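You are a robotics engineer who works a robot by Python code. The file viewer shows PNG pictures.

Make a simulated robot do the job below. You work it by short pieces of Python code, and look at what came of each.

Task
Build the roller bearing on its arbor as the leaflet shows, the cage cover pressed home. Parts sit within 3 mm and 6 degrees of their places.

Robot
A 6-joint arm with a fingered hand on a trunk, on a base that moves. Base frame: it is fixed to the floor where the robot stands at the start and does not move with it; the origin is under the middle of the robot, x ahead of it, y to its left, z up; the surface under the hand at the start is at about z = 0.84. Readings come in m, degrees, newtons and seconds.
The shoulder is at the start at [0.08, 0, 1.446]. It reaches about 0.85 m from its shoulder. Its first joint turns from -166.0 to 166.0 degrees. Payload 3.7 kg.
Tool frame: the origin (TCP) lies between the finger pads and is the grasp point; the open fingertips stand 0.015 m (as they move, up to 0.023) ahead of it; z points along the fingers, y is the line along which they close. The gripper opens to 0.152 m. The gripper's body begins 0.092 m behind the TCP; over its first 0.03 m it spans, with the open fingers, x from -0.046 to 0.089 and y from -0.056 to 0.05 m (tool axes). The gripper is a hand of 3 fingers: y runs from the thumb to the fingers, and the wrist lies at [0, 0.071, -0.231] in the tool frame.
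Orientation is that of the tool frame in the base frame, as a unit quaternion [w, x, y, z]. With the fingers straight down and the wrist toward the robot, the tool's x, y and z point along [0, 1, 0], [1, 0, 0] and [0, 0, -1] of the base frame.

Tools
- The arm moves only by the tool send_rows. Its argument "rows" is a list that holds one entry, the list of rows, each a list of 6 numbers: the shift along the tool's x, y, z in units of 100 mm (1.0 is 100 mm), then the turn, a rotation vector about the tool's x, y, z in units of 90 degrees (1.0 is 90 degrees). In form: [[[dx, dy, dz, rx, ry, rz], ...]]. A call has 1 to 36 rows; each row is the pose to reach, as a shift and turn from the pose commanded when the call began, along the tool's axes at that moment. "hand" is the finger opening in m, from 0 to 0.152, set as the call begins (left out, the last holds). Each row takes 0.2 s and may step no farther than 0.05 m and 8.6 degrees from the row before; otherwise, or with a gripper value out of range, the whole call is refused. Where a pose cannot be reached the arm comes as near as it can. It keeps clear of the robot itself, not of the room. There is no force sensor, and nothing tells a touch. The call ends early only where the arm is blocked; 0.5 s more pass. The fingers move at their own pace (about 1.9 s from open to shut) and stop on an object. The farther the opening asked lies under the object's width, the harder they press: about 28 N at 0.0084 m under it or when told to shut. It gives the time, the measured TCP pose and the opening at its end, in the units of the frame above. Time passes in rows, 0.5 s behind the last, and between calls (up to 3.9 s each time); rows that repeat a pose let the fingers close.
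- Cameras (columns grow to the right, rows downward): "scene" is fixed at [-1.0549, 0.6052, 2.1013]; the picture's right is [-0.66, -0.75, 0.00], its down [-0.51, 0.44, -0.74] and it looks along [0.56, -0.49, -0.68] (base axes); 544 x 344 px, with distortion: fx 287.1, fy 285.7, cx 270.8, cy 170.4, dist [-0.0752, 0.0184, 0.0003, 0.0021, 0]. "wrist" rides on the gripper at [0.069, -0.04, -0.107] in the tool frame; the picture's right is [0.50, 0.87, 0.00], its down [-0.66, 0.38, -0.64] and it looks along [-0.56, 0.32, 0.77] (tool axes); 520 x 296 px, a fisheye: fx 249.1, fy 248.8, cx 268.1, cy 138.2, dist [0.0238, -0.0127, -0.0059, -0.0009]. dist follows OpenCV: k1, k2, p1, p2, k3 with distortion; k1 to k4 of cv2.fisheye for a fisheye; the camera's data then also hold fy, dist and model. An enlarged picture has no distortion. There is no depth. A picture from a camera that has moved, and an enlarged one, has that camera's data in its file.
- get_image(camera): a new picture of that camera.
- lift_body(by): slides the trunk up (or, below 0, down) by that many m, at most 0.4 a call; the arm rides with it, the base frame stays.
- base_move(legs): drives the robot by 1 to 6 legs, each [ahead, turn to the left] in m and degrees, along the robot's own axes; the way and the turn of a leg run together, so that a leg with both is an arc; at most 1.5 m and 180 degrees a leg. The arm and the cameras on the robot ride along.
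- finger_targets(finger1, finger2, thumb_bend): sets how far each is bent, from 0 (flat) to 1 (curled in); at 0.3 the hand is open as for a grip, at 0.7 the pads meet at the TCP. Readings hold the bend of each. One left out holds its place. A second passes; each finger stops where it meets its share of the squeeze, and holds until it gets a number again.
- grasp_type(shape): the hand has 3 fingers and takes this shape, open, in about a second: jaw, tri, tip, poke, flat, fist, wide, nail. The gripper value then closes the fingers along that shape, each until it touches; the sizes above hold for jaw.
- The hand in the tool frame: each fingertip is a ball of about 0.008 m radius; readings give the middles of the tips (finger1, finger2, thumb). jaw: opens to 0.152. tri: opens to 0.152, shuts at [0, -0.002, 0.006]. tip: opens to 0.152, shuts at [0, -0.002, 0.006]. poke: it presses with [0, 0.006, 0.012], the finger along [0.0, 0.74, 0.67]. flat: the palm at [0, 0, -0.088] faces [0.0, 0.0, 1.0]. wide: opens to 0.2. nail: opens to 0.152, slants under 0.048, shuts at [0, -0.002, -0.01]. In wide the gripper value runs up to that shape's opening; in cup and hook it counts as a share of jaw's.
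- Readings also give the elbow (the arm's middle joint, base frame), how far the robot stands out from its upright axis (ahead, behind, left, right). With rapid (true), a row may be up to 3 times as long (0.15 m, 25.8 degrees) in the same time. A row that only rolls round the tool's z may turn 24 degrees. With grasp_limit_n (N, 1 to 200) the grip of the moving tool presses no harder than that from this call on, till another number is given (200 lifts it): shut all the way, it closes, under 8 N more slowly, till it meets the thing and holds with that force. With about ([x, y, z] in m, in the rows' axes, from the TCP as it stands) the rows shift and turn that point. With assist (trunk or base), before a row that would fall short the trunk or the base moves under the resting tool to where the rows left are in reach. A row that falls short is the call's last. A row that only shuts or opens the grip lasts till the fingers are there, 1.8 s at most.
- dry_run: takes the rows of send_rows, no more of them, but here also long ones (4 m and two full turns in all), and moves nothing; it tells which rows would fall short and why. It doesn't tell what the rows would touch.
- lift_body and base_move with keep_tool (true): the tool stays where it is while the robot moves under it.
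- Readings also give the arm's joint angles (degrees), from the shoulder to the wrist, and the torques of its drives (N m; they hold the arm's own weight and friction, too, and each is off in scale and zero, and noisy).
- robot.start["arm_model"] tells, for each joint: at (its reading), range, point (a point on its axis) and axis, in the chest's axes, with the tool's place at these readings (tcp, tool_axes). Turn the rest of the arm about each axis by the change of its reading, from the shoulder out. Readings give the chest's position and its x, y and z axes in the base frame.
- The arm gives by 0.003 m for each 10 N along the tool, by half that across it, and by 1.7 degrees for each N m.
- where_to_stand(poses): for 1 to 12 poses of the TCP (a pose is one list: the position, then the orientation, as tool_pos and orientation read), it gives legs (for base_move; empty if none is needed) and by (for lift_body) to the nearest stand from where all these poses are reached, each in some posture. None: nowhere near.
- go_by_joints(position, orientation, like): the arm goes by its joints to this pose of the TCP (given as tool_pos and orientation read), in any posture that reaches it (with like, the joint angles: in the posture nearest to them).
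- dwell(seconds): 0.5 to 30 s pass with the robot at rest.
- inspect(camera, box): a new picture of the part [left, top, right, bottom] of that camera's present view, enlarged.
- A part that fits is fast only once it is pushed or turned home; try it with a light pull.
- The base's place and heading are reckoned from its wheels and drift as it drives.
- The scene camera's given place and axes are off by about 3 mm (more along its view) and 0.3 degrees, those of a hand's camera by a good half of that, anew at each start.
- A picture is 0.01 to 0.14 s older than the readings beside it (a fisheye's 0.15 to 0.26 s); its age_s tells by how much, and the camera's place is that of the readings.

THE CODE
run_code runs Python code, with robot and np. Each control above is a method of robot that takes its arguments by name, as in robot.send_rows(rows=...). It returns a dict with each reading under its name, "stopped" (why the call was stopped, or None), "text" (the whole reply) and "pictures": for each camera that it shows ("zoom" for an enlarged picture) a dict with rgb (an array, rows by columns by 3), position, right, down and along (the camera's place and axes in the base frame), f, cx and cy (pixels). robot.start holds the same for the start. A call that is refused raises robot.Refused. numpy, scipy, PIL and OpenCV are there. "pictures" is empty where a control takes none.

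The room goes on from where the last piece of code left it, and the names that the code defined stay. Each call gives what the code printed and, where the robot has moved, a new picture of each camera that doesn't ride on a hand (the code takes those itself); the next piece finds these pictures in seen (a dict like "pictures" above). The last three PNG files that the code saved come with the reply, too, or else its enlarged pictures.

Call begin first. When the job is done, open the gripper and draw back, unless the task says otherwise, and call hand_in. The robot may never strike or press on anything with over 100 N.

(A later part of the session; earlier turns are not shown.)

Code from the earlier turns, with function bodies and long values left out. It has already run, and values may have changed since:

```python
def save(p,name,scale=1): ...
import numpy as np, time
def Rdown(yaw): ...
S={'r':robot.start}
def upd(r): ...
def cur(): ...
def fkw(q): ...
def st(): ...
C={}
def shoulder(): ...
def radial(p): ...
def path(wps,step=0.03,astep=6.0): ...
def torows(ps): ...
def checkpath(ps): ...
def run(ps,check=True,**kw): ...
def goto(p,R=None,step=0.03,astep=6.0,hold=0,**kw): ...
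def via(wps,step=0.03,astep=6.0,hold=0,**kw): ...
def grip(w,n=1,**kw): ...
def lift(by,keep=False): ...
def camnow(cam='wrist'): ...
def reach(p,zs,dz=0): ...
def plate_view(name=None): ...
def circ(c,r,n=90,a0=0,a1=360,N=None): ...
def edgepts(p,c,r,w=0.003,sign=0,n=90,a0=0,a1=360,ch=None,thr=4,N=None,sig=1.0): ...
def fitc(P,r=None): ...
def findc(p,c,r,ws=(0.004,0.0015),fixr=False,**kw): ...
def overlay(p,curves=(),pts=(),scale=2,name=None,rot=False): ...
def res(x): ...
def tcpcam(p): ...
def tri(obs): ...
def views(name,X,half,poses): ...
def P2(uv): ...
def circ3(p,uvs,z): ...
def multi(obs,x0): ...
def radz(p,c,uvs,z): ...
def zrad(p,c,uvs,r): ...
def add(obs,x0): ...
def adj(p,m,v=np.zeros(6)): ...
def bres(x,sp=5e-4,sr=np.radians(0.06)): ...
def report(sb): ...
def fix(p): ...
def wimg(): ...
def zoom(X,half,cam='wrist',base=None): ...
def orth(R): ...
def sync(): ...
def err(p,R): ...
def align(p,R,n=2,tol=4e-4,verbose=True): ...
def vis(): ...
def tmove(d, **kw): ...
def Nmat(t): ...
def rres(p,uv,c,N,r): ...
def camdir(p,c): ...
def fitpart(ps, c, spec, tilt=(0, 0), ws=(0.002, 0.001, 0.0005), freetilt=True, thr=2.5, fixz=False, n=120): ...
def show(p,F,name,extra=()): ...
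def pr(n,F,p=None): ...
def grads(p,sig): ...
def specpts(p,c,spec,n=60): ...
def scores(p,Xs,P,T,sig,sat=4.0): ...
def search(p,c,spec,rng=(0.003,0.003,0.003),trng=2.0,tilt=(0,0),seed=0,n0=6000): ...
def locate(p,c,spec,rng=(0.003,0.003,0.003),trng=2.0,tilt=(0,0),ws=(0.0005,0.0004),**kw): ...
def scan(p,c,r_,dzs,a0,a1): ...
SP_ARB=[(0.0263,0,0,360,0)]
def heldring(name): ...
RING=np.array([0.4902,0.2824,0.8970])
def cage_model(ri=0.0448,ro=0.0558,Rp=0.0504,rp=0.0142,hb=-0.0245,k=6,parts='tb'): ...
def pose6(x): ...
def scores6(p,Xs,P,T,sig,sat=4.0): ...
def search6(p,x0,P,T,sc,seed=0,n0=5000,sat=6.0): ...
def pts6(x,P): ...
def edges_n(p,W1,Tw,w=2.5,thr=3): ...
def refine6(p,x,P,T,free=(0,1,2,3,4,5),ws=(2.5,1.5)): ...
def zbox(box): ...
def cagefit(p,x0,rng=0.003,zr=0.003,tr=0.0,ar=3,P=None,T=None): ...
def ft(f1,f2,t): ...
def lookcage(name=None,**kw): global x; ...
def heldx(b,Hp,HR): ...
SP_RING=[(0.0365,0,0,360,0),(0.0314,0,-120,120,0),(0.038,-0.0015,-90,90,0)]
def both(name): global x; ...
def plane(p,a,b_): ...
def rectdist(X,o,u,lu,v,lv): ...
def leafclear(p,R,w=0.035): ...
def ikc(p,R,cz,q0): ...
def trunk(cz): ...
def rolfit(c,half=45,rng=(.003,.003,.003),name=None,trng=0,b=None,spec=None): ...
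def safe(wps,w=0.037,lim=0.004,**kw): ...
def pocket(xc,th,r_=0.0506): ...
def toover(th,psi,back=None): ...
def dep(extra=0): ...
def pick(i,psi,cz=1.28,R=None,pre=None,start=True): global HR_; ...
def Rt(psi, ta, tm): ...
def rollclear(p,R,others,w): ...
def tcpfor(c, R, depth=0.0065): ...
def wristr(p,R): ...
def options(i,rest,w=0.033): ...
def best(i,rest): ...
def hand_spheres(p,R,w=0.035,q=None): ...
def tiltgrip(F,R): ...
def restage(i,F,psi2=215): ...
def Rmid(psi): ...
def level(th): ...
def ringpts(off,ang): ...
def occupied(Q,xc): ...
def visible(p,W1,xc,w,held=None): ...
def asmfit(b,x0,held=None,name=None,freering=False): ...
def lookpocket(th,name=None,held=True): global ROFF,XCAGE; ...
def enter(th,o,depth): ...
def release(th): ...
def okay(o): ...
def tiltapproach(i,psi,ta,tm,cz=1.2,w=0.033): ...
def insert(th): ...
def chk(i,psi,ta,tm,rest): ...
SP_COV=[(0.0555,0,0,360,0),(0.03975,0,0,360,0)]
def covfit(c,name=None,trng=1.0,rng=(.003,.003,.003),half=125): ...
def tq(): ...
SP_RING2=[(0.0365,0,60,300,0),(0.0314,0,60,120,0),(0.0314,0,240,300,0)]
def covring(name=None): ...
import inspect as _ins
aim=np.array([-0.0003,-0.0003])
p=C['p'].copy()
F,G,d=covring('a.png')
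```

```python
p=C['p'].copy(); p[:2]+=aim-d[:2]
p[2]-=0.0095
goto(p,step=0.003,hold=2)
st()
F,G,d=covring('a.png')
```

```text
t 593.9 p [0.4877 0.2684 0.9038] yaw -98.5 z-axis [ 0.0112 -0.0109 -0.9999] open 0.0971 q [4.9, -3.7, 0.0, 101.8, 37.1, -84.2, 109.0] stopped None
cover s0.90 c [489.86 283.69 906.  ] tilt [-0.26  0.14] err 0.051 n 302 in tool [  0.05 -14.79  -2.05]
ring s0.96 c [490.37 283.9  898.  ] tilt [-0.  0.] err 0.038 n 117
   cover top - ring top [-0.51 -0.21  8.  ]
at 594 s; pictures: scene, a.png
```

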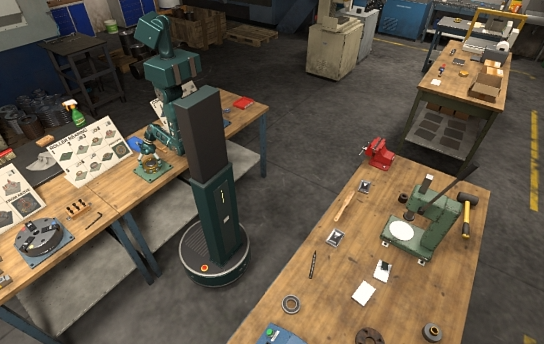

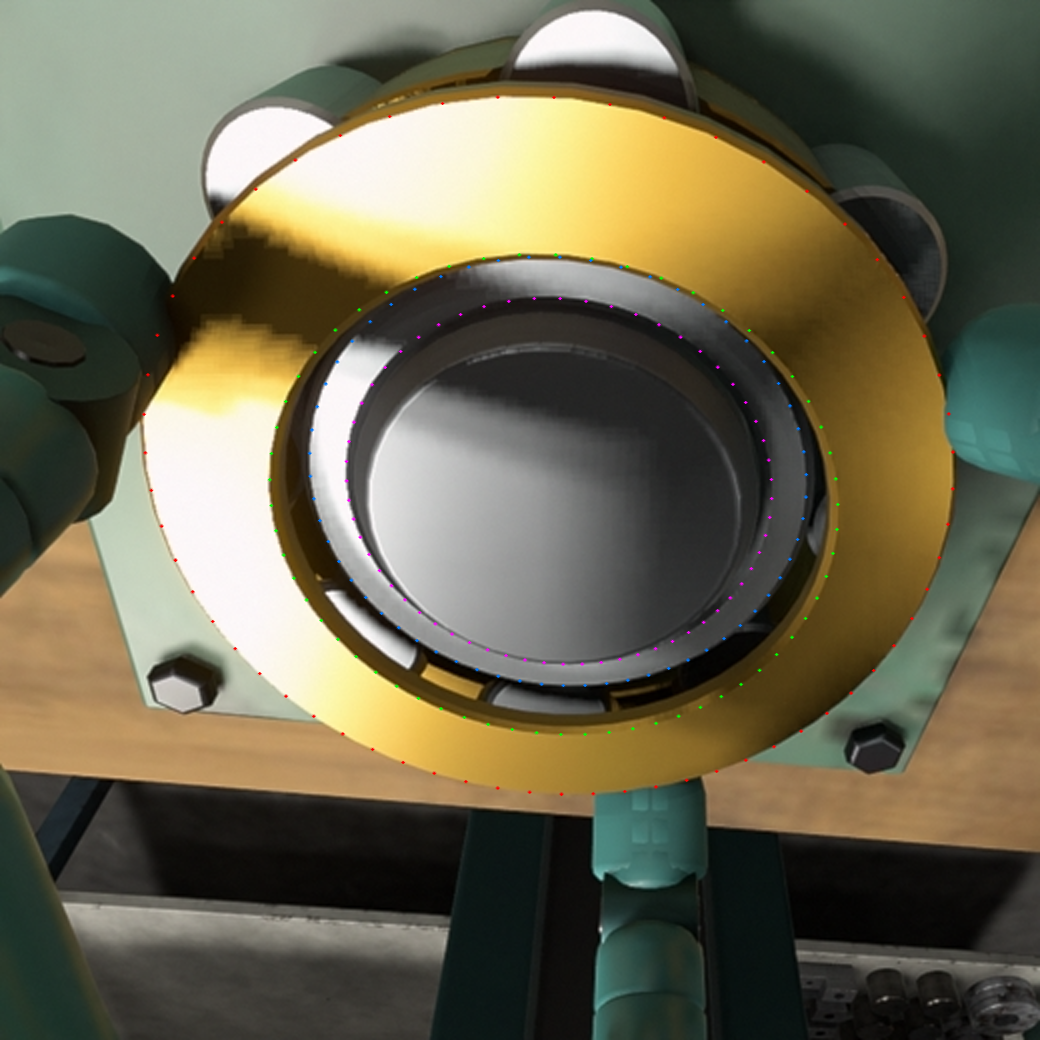

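```python
p=C['p'].copy(); p[:2]+=(aim-d[:2])*0.7
p[2]-=0.006
goto(p,step=0.0015,hold=2)
st(); print(tq())
F,G,d=covring('a.png')
```

```text
t 595.4 p [0.489  0.2691 0.8965] yaw -98.5 z-axis [ 0.0112 -0.0109 -0.9999] open 0.0971 q [4.9, -3.6, 0.0, 100.2, 37.2, -83.0, 108.1] stopped None
[-0.82  5.93 -1.68  5.81  0.96 -0.11 -0.06]
cover s0.93 c [489.6  283.8  896.83] tilt [-0.06  0.09] err 0.050 n 320 in tool [  0.04 -14.72  -2.02]
ring s0.96 c [490.14 283.93 895.66] tilt [ 0. -0.] err 0.044 n 118
   cover top - ring top [-0.54 -0.13  1.17]
at 595 s; pictures: scene, a.png
```

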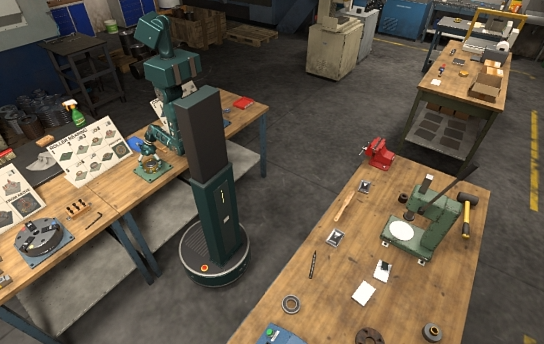

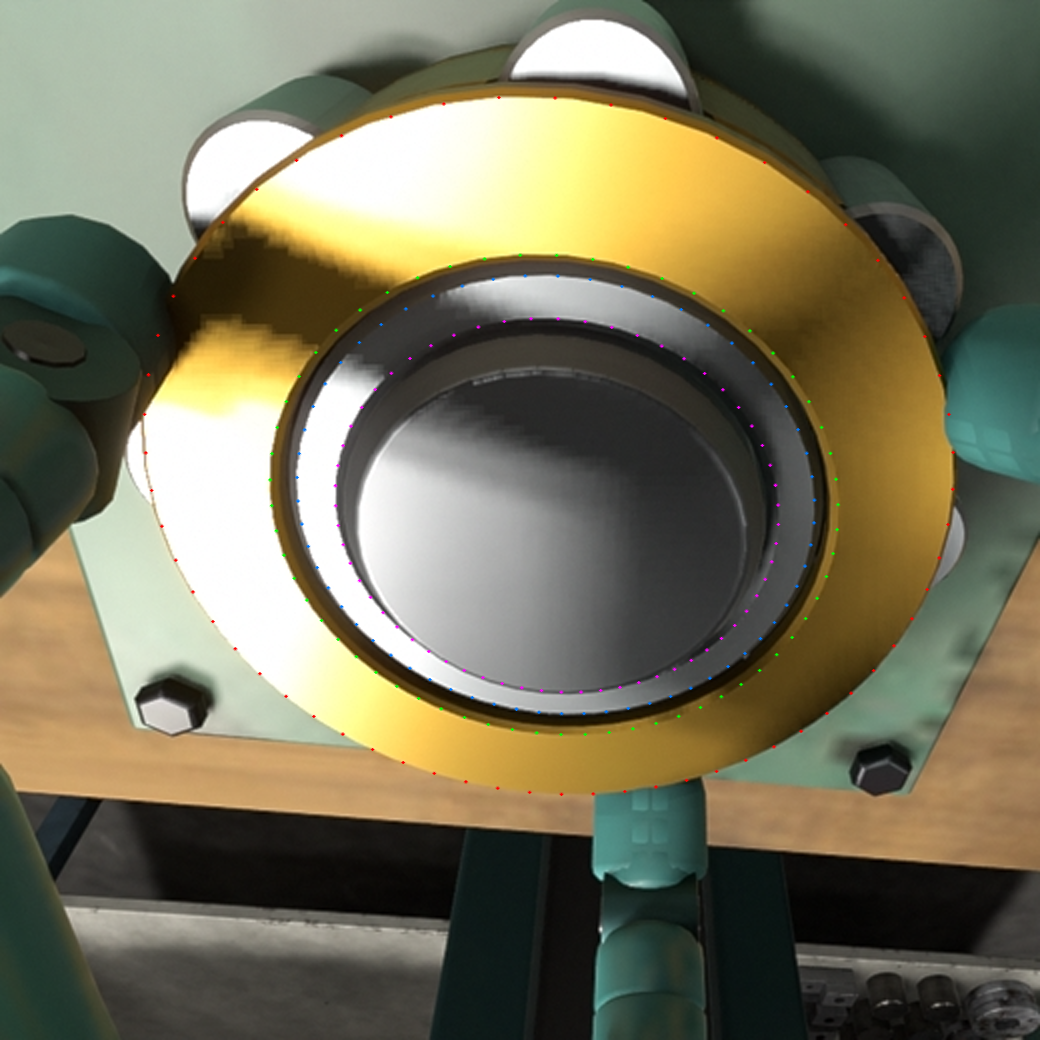

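```python
p=C['p'].copy()
p[2]-=0.003
goto(p,step=0.001,hold=2)
st(); print(tq())
F,G,d=covring('a.png')
```

```text
t 596.6 p [0.4876 0.2702 0.8931] yaw -98.5 z-axis [ 0.0134 -0.009  -0.9999] open 0.0967 q [4.7, -3.7, 0.0, 99.7, 37.3, -82.3, 107.8] stopped None
[-0.67  5.8  -1.81  4.36  1.09 -0.4  -0.07]
cover s0.90 c [490.63 283.19 895.02] tilt [-0.17  0.07] err 0.057 n 300 in tool [  0.01 -14.06  -2.15]
ring s0.97 c [491.44 283.07 896.39] tilt [ 0. -0.] err 0.037 n 120
   cover top - ring top [-0.81  0.13 -1.38]
at 597 s; pictures: scene, a.png
```

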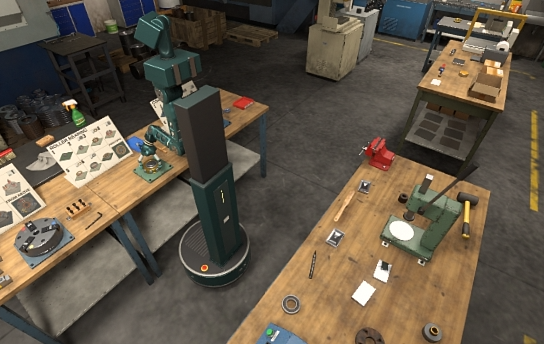

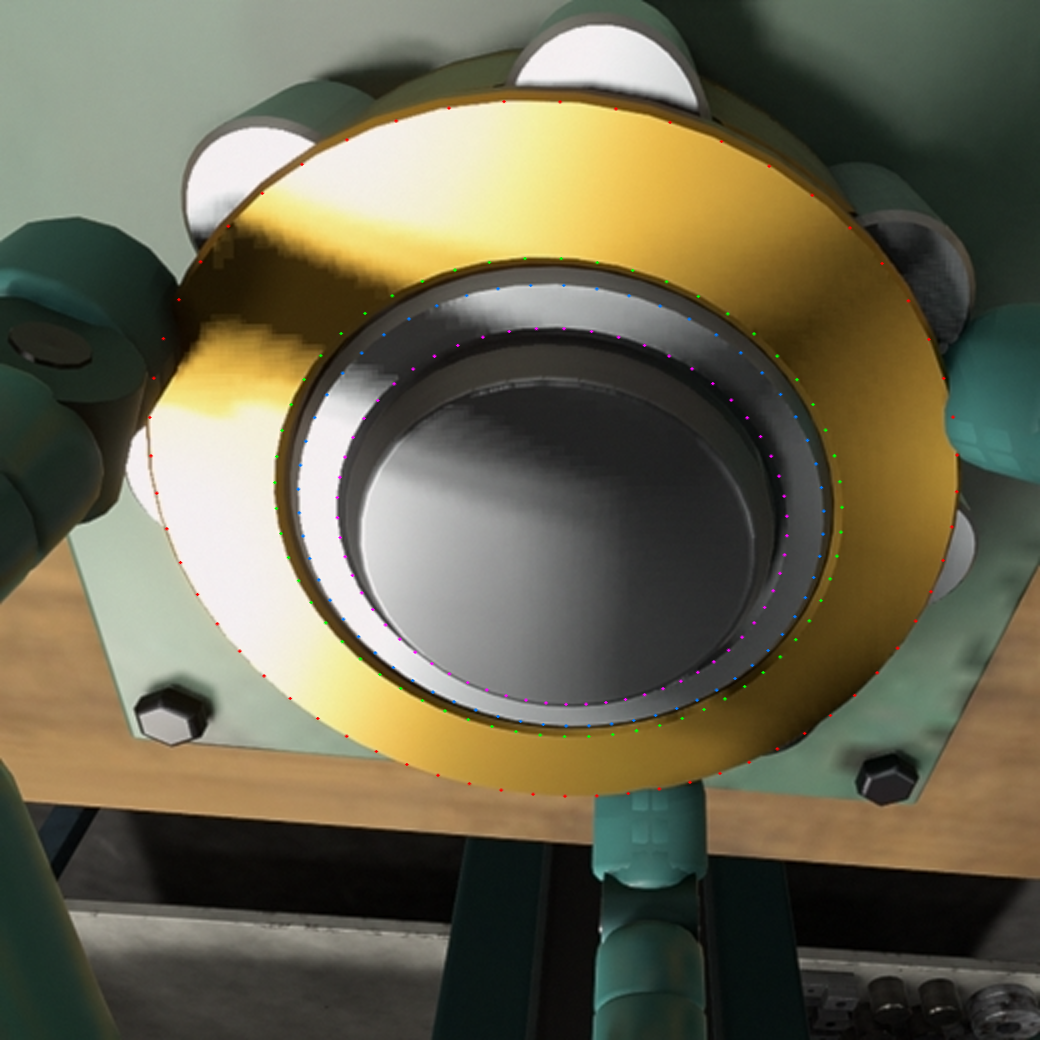

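```python
ft(0.44,0.44,0.30); ft(0.40,0.40,0.24)
st(); print(tq()); print(S['r'].get('fingertips', None) if hasattr(S['r'],'get') else '')
print([k for k in S['r'].keys()])
F,G,d=covring('a.png')
```

```text
(0.44, 0.44, 0.3) [0.44, 0.44, 0.31] radii [57.4 57.7 91.6] z [6.4 6.4 2.5]
(0.4, 0.4, 0.24) [0.4, 0.4, 0.29] radii [64.6 65.8 92.6] z [6.3 8.1 3.4]
t 599.2 p [0.4878 0.2704 0.892 ] yaw -98.5 z-axis [ 0.0114 -0.0089 -0.9999] open 0.1225 q [4.7, -3.6, 0.0, 99.3, 37.3, -82.1, 107.7] stopped None
[-0.96  5.35 -1.73  4.84  0.78 -0.2  -0.06]
[[0.0559, 0.0323, 0.0063], [-0.0571, 0.0327, 0.0081], [0.0, -0.0926, 0.0034]]
['stopped', 'text', 'time_s', 'tool_pos', 'orientation', 'opening', 'shape', 'bend', 'fingertips', 'joint angles', 'joint torques', 'elbow', 'trunk travel left (down, up)', 'robot x, y, heading', 'stands out', 'chest position', 'chest axes', 'pictures']
cover s0.93 c [489.44 282.78 895.55] tilt [-0.27  0.11] err 0.054 n 320 in tool [  0.42 -12.99  -3.39]
ring s0.97 c [490.01 283.33 896.88] tilt [-0. -0.] err 0.037 n 119
   cover top - ring top [-0.57 -0.55 -1.33]
at 599 s; pictures: scene, a.png
```

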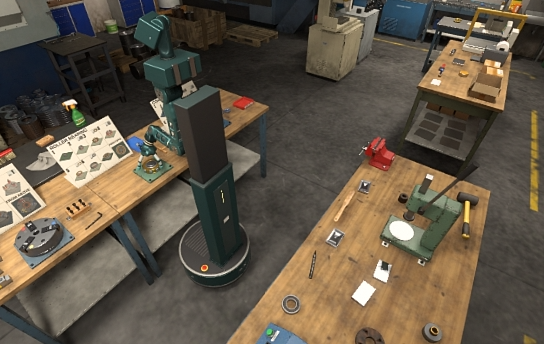

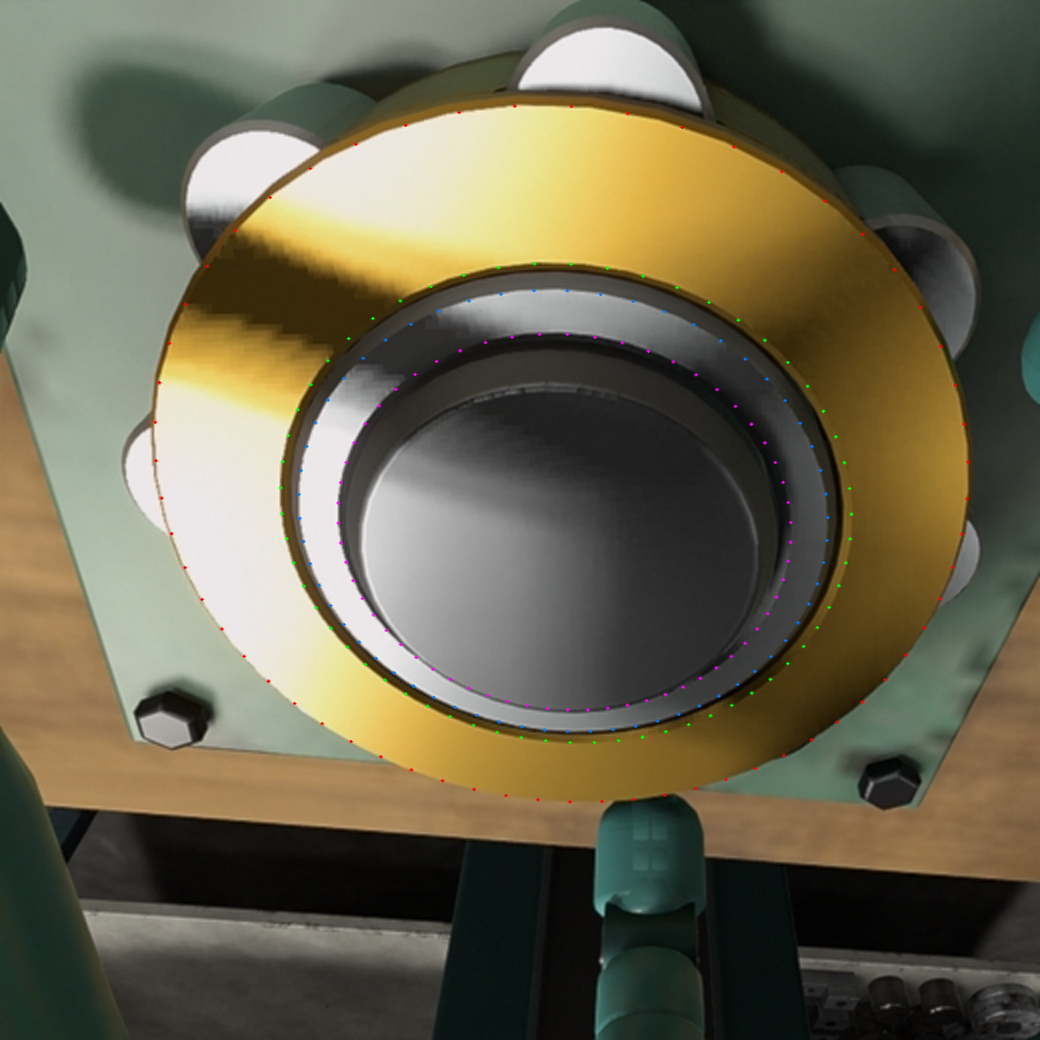

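```python
ft(0.40,0.40,0.24)
p=C['p'].copy(); p[2]+=0.04
goto(p,step=0.008,hold=1)
COV=RING+np.array([-0.00057,-0.00055,-0.0013])
p=np.array([COV[0],COV[1],0.935])
goto(p,Rdown(261.3),step=0.008,hold=2)
grip(0.082,2,grasp_limit_n=200)
st(); print(tq()); 
ftp=np.array(S['r']['fingertips']); print(ftp, np.hypot(ftp[:,0],ftp[:,1]), S['r']['shape'],S['r']['bend'])
b=wimg(); save(b,'b.png',2)
F=covfit(COV,'a.png')
```

```text
(0.4, 0.4, 0.24) [0.4, 0.4, 0.29] radii [64.6 65.8 92.6] z [6.3 8.1 3.4]
t 604.0 p [0.4902 0.2808 0.933 ] yaw -98.4 z-axis [ 0.0077 -0.0046 -1.    ] open 0.0819 q [3.1, -2.4, 0.0, 107.0, 36.9, -88.5, 114.6] stopped None
[-0.9   5.76 -1.72  4.8   0.73 -0.13 -0.07]
[[ 0.0421  0.0242  0.0076]
 [-0.0428  0.0245  0.0064]
 [-0.0003 -0.0487  0.0062]] [0.0486 0.0493 0.0487] jaw [0.49, 0.49, 0.48]
cover s0.87 c [490.59 283.83 894.35] tilt [ 0.3 -0.5] err 0.075 n 283 in tool [-0.75 -2.88 38.05]
at 604 s; pictures: scene, b.png, a.png
```

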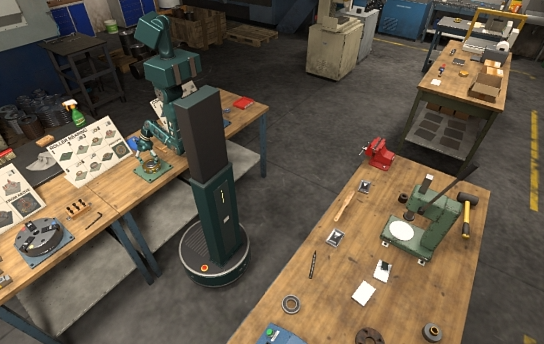

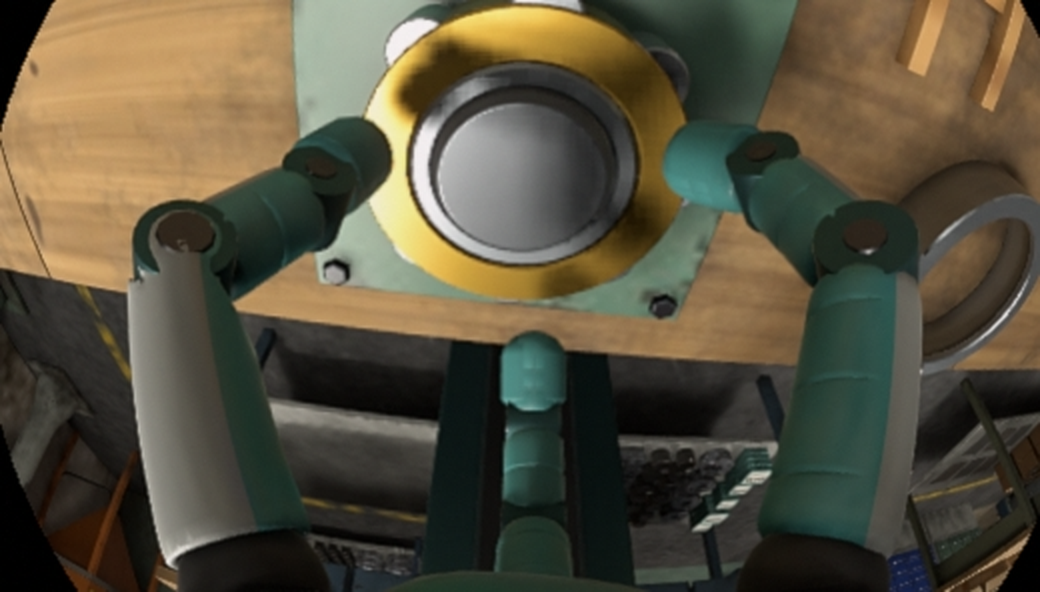

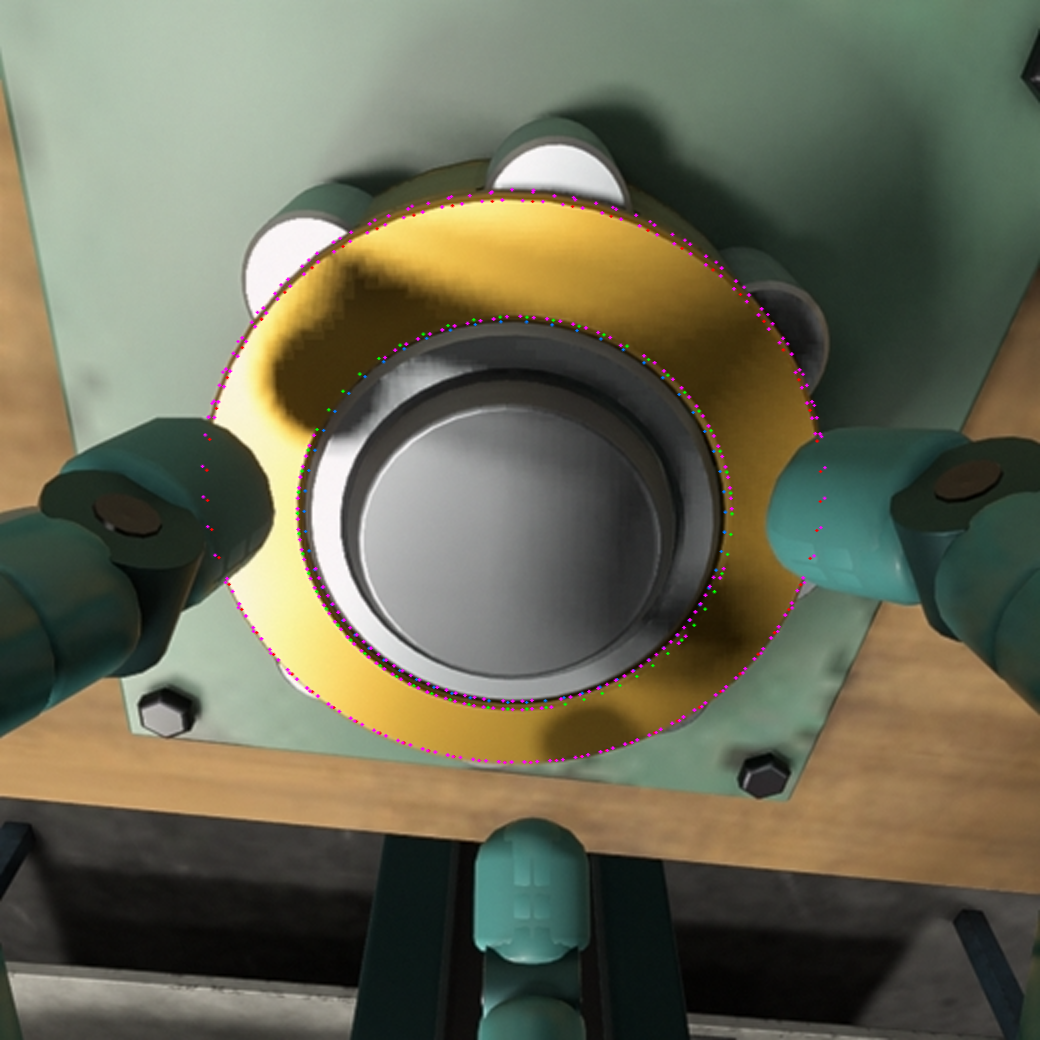

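```python
def intool(F,b=None):
    z=F['z']
    return z['tR'].T@(F['c']-z['tp']) if 'tR' in z else None
print(F['t'])
grip(0.079,2)
t=np.array(F['t'])
tmove([t[0],t[1],0.0])
p=C['p'].copy(); p[2]-=(t[2]-0.016)
goto(p,step=0.005,hold=2)
st(); print(tq())
ftp=np.array(S['r']['fingertips']); print(ftp, np.hypot(ftp[:,0],ftp[:,1]))
F=covfit(COV,'a.png'); T0=np.array(S['r']['joint torques'])
```

```text
[-0.0007 -0.0029  0.038 ]
t 606.9 p [0.4881 0.2825 0.9119] yaw -98.4 z-axis [ 0.0077 -0.0046 -1.    ] open 0.0787 q [2.6, -2.6, 0.0, 102.4, 36.9, -84.3, 112.1] stopped None
[-0.85  5.79 -1.86  5.17  0.75 -0.18 -0.07]
[[ 0.0409  0.0249  0.006 ]
 [-0.0404  0.0238  0.0064]
 [-0.0001 -0.0475  0.0062]] [0.0479 0.0469 0.0475]
cover s0.84 c [489.66 281.67 895.  ] tilt [0.75 0.39] err 0.083 n 259 in tool [-0.35 -0.57 17.32]
at 607 s; pictures: scene, a.png
```

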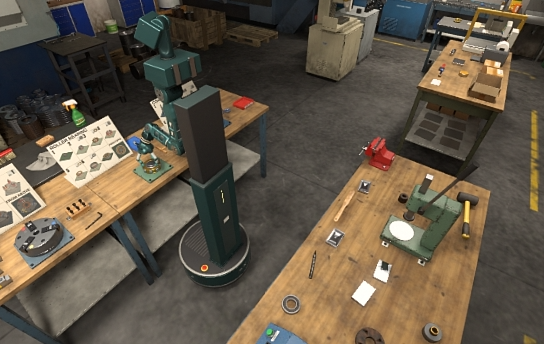

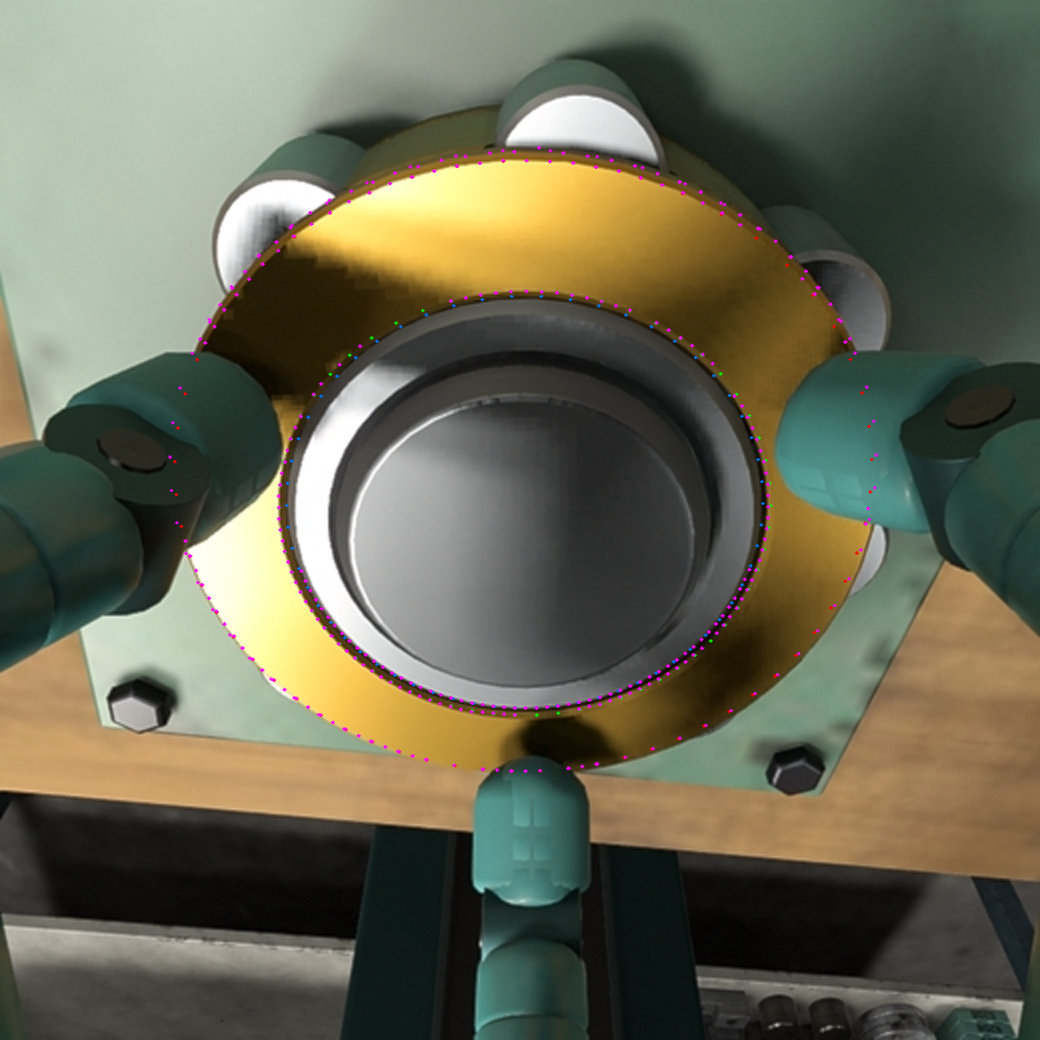

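```python
P0=C['p'].copy()
def presstep(dz,name=None):
    p=P0.copy(); p[2]-=dz
    goto(p,step=0.0015,hold=2)
    r=S['r']; T=np.array(r['joint torques']); ftp=np.array(r['fingertips'])
    print('dz',round(dz*1000,1),'z',r['tool_pos'],'dT',np.round(T-T0,2),'F~',round(-(T-T0)[1]/0.32,1),'tips r',np.round(np.hypot(ftp[:,0],ftp[:,1])*1000,1),'z',ftp[:,2]*1000,r['stopped'])
    return covring(name)
for dz in (0.005,0.008,0.011):
    F,G,d=presstep(dz,'a.png')
```

```text
dz 5.0 z [0.4905, 0.2836, 0.9068] dT [-0.12 -0.62  0.14 -0.36 -0.1  -0.17  0.04] F~ 1.9 tips r [47.9 46.9 47.5] z [6.  6.4 6.2] None
cover s0.46 c [495.37 293.1  913.28] tilt [-2.8   1.64] err 0.107 n 121 in tool [  3.75 -11.09  -5.67]
ring s0.97 c [491.33 282.93 897.21] tilt [-0. -0.] err 0.028 n 119
   cover top - ring top [ 4.05 10.17 16.07]
dz 8.0 z [0.4906, 0.2836, 0.9066] dT [ 0.17 -1.59  0.17 -3.2  -0.38 -0.04 -0.12] F~ 5.0 tips r [47.9 46.9 47.5] z [6.  6.4 6.2] None
cover s0.45 c [494.92 293.74 912.99] tilt [-0.93  1.46] err 0.100 n 123 in tool [  3.92 -11.18  -6.48]
ring s0.97 c [490.45 283.58 896.33] tilt [0. 0.] err 0.037 n 120
   cover top - ring top [ 4.47 10.17 16.66]
dz 11.0 z [0.4909, 0.2837, 0.9063] dT [ 0.4  -2.74  0.07 -5.14 -0.73  0.19 -0.31] F~ 8.6 tips r [47.9 46.9 47.5] z [6.  6.4 6.2] None
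cover s0.45 c [494.29 293.75 913.42] tilt [-2.88  1.65] err 0.093 n 116 in tool [  3.62 -11.04  -5.82]
ring s0.97 c [489.98 283.61 897.68] tilt [-0. -0.] err 0.034 n 120
   cover top - ring top [ 4.31 10.14 15.74]
at 610 s; pictures: scene, a.png
```

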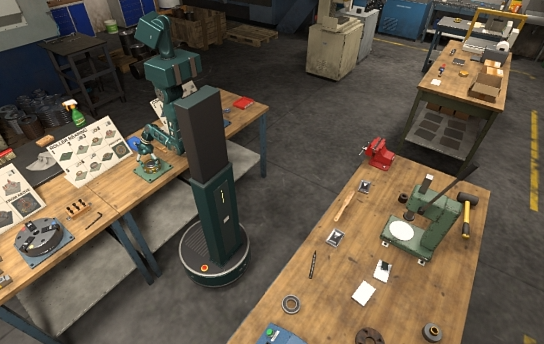

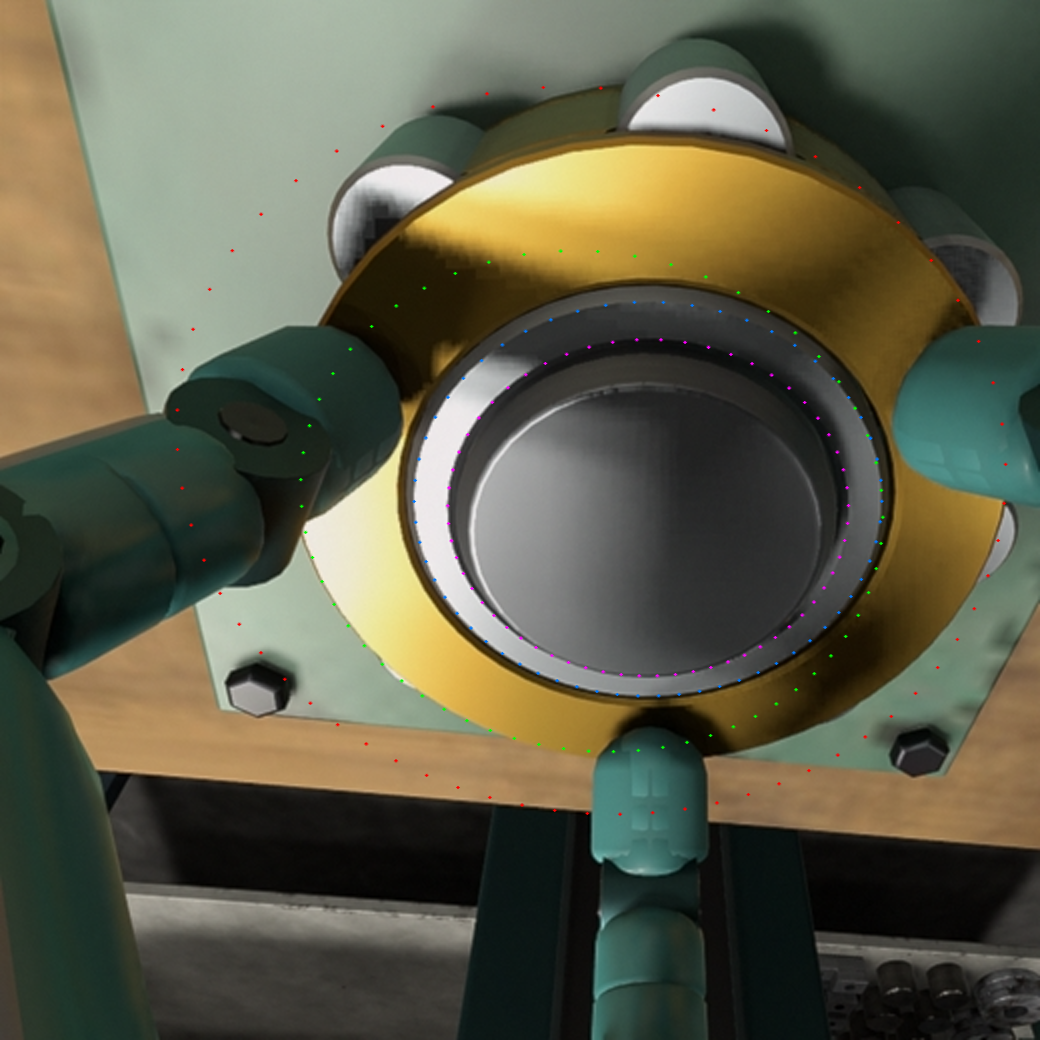

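```python
def covring2(name=None,verbose=True):
    b=wimg(); z=zoom(COV,125,base=b)
    G=locate(z,RING,SP_RING2,rng=(0.003,0.003,0.003),trng=0.0)
    G=dict(c=G[0],tilt=G[1],N=G[2],score=G[3],curves=G[4]) if isinstance(G,tuple) else G
    F=locate(z,G['c']+np.array([-0.0005,-0.0005,-0.0018]),SP_COV,rng=(0.0015,0.0015,0.002),trng=1.0)
    d=F['c']-G['c']
    if verbose: print('cover s%.2f tilt'%F['score'],np.round(F['tilt'],2),'ring s%.2f'%G['score'],'d',np.round(d*1000,2),'ring in tool',np.round(b['tR'].T@(G['c']-b['tp'])*1000,2))
    if name: overlay(z,F['curves']+G['curves'],name=name)
    return F,G,d
F,G,d=covring2('a.png')
def presstep(dz,name=None):
    p=P0.copy(); p[2]-=dz
    goto(p,step=0.0015,hold=2)
    r=S['r']; T=np.array(r['joint torques']); ftp=np.array(r['fingertips'])
    print('dz',round(dz*1000,1),'z',r['tool_pos'],'dT',np.round(T-T0,2),'tips r',np.round(np.hypot(ftp[:,0],ftp[:,1])*1000,1),'z',ftp[:,2]*1000,r['stopped'])
    return covring2(name)
for dz in (0.014,0.017):
    F,G,d=presstep(dz,'b.png')
    if S['r']['stopped']: break
```

```text
cover s0.81 tilt [0.02 0.01] ring s0.97 d [-1.2  -0.43 -3.07] ring in tool [ 0.84 -0.51  9.93]
dz 14.0 z [0.4895, 0.2834, 0.906] dT [-0.48 -4.12  0.13 -5.63 -1.27  0.75 -0.4 ] tips r [47.9 46.9 47.5] z [6.  6.4 6.2] None
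cover s0.81 tilt [ 0.   -0.01] ring s0.97 d [-0.43 -0.62 -1.09] ring in tool [ 0.74 -0.35  9.72]
dz 17.0 z [0.4895, 0.2834, 0.9059] dT [-0.06 -5.44  0.16 -8.07 -1.56  0.72 -0.49] tips r [47.9 48.1 47.5] z [6.  5.2 6.2] None
cover s0.80 tilt [-0.01  0.01] ring s0.97 d [-1.61 -0.3  -3.05] ring in tool [ 0.67 -0.34  9.71]
at 612 s; pictures: scene, a.png, b.png
```

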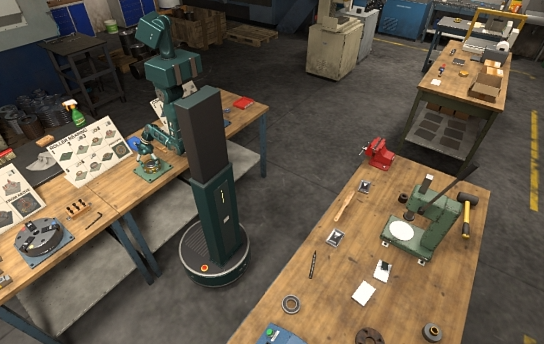

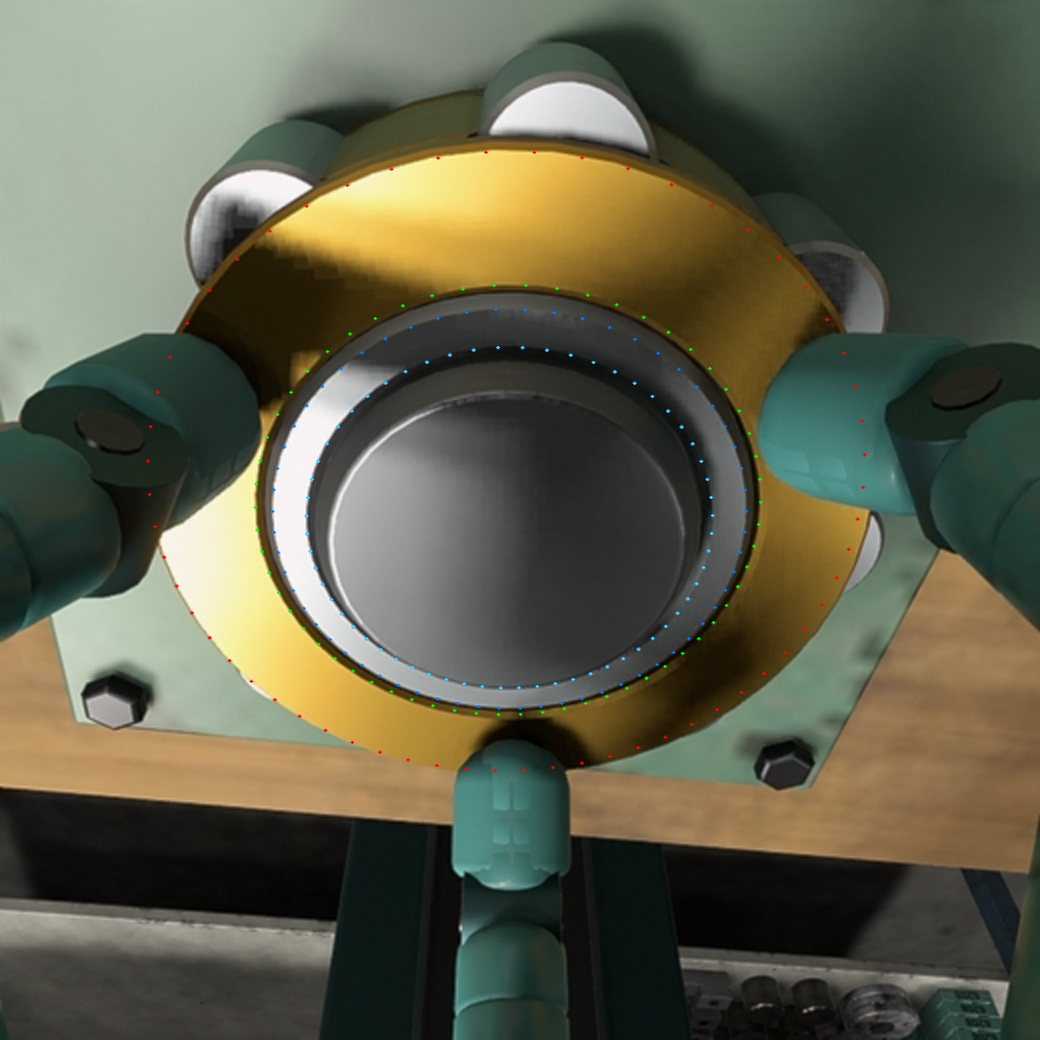

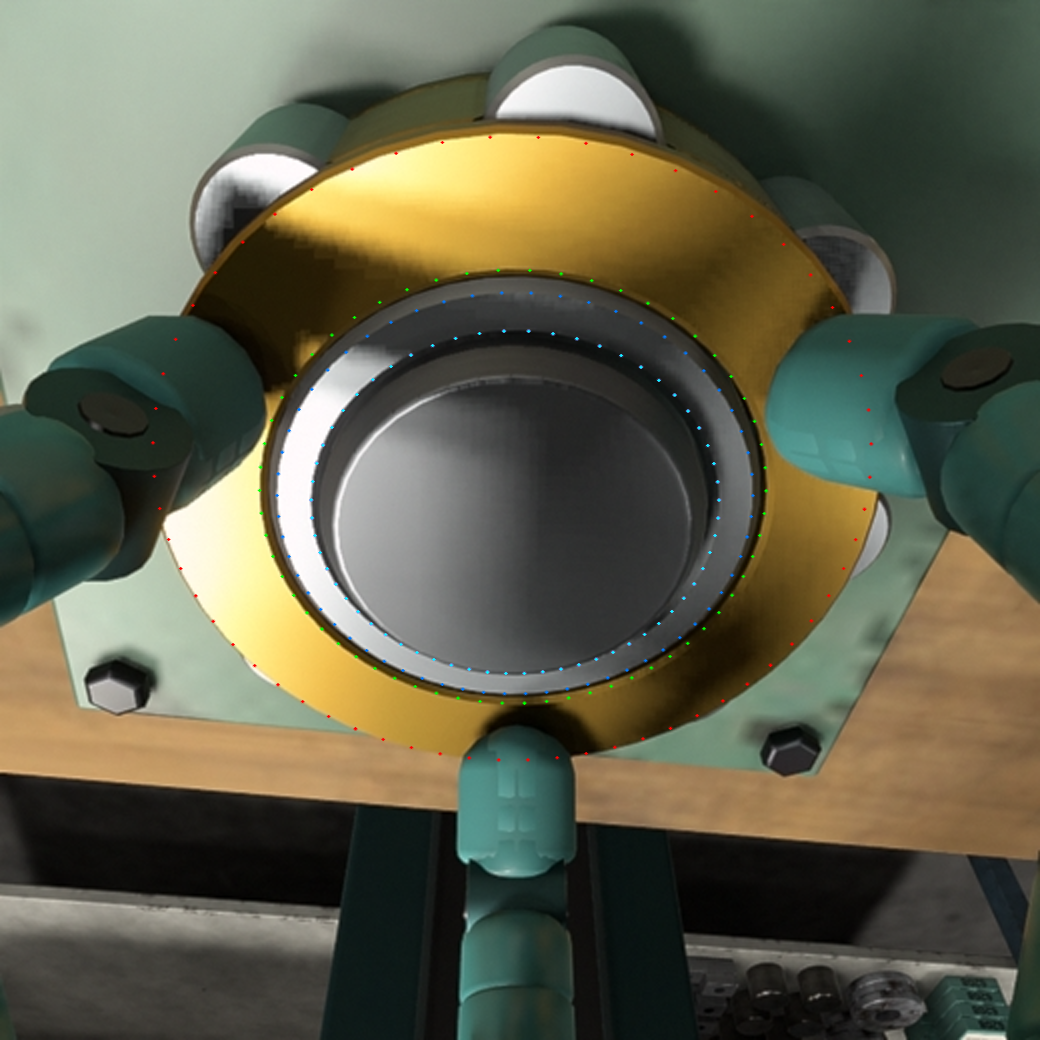

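```python
from scipy.spatial.transform import Rotation as Rot
AM=robot.start['arm_model']; 
print(str(AM)[:1500])
print(S['r']['chest position'],S['r']['chest axes'],S['r']['elbow'],S['r']['joint angles'])
```

```text
{'at': [3.53, 50.17, 0.0, 25.07, -2.51, -115.17, -3.78], 'range': [[-164.0, 164.0], [-66.0, 124.0], [0.0, 0.0], [2.0, 147.0], [-164.0, 164.0], [-115.0, 55.0], [-172.0, 172.0]], 'point': [[0.0799, 0.0, 0.0983], [0.0799, 0.0, 0.0001], [0.1584, -0.0048, -0.0655], [0.364, -0.0175, -0.1916], [0.4359, -0.022, -0.2469], [0.6076, -0.0326, -0.2922], [0.5626, -0.0326, -0.3458]], 'axis': [[0.0, 0.0, -1.0], [-0.0616, -0.9981, 0.0], [0.0, 0.0, 0.0], [-0.0616, -0.9981, 0.0], [0.9652, -0.0596, -0.2547], [-0.0504, -0.9978, 0.0423], [-0.6427, 0.0, -0.7661]], 'slides': [False, False, False, False, False, False, False], 'tcp': [0.5369, -0.0326, -0.5228], 'tool_axes': [[0.0, 1.0, 0.0], [1.0, 0.0, 0.0001], [0.0001, 0.0, -1.0]]}
[0.1204, 0.1302, 1.4753] [[0.9663, 0.2573, 0.0028], [-0.2573, 0.9663, 0.0004], [-0.0026, -0.0011, 1.0]] [0.222, 0.16, 1.1344] [2.2, -2.0, 0.0, 100.5, 36.7, -83.4, 111.8]
at 612 s; pictures: none, as the robot has not moved
```

```python
def jac(r=None):
    r=r or S['r']
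    q=np.array(r['joint angles'])-np.array(AM['at'])
    Rc=np.array(r['chest axes']).T; pc=np.array(r['chest position'])
    R=np.eye(3); t=np.zeros(3); ax=[];pt=[]
    for i in range(7):
        a=R@np.array(AM['axis'][i]); p_=R@np.array(AM['point'][i])+t
        ax.append(a); pt.append(p_)
        if np.linalg.norm(a)>0.5:
            Ri=Rot.from_rotvec(a/np.linalg.norm(a)*np.radians(q[i])).as_matrix()
            R=Ri@R; t=Ri@(t-p_)+p_
    tcp=R@np.array(AM['tcp'])+t
    J=np.array([Rc@np.cross(a,tcp-p_) for a,p_ in zip(ax,pt)])
    return J, Rc@tcp+pc
J,tcp=jac(); print(J,tcp)
dT=np.array(S['r']['joint torques'])-T0
Fv=np.linalg.lstsq(J,dT,rcond=None)[0]; print('force by the tool',Fv, J@Fv, dT)
```

```text
[[ 0.1314 -0.2906  0.    ]
 [ 0.5548  0.125   0.314 ]
 [ 0.      0.      0.    ]
 [ 0.2208  0.0497  0.2899]
 [-0.0605  0.2245  0.0636]
 [ 0.2165  0.0544  0.0266]
 [-0.093   0.0139 -0.0004]] [0.4897 0.2827 0.907 ]
force by the tool [  7.8555   4.1284 -33.6243] [-0.1686 -5.6836  0.     -7.8068 -1.6883  1.0322 -0.661 ] [-0.06 -5.44  0.16 -8.07 -1.56  0.72 -0.49]
at 612 s; pictures: none, as the robot has not moved
```

```python
def force():
    J,_=jac(); dT=np.array(S['r']['joint torques'])-T0
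    return np.linalg.lstsq(J,dT,rcond=None)[0]
for dz in (0.020,0.023):
    F,G,d=presstep(dz,'b.png')
    f=force(); print('force',np.round(f,1))
    if S['r']['stopped'] or np.linalg.norm(f)>55: break
```

```text
dz 20.0 z [0.4897, 0.2834, 0.906] dT [ -0.42  -7.16   0.24 -10.35  -2.03   0.86  -0.57] tips r [47.9 48.1 47.5] z [6.  5.2 6.2] None
cover s0.82 tilt [-0.01  0.01] ring s0.97 d [-1.58 -0.29 -3.13] ring in tool [ 0.64 -0.3   9.66]
force [  9.7   5.8 -43. ]
dz 23.0 z [0.4899, 0.2835, 0.9061] dT [  0.13  -9.45   0.13 -13.5   -2.33   0.37  -0.65] tips r [47.9 48.1 47.5] z [6.  5.2 6.2] None
cover s0.82 tilt [ 0.   -0.01] ring s0.97 d [-0.39 -0.6  -0.98] ring in tool [ 0.33 -0.28  9.96]
force [ 11.    5.6 -53.4]
at 614 s; pictures: scene, b.png
```

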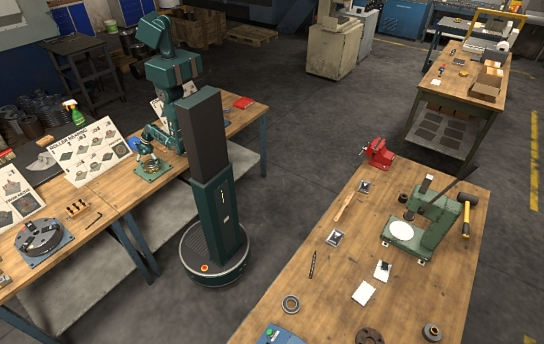

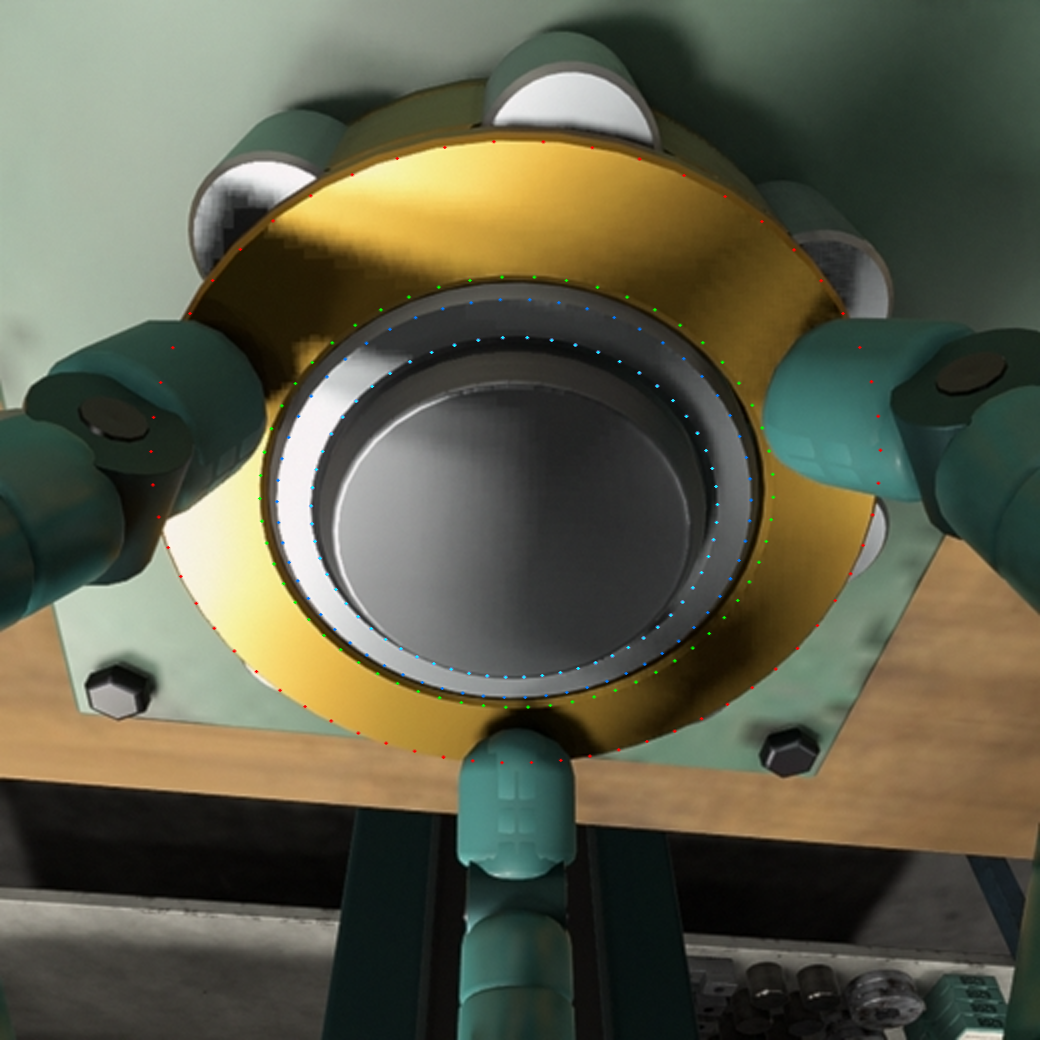

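```python
upd(robot.dwell(seconds=0.7))
print(force())
p=P0.copy(); goto(p,step=0.003,hold=1)
p[2]+=0.015; goto(p,step=0.005,hold=1)
grip(0.152,2)
p=P0.copy(); goto(p,step=0.005,hold=2)
st()
F,G,d=covring2('a.png')
b=wimg(); z=zoom(COV,125,base=b); save(z,'b.png',2)
```

```text
[ 12.0966   6.5218 -55.1022]
t 620.6 p [0.4897 0.2839 0.9126] yaw -98.5 z-axis [ 0.004  -0.0003 -1.    ] open 0.1518 q [2.5, -2.5, 0.0, 102.5, 36.9, -84.5, 112.4] stopped None
cover s0.89 tilt [ 0.01 -0.  ] ring s0.97 d [-0.48 -0.61 -1.36] ring in tool [ 0.89 -0.33 15.5 ]
at 621 s; pictures: scene, a.png, b.png
```

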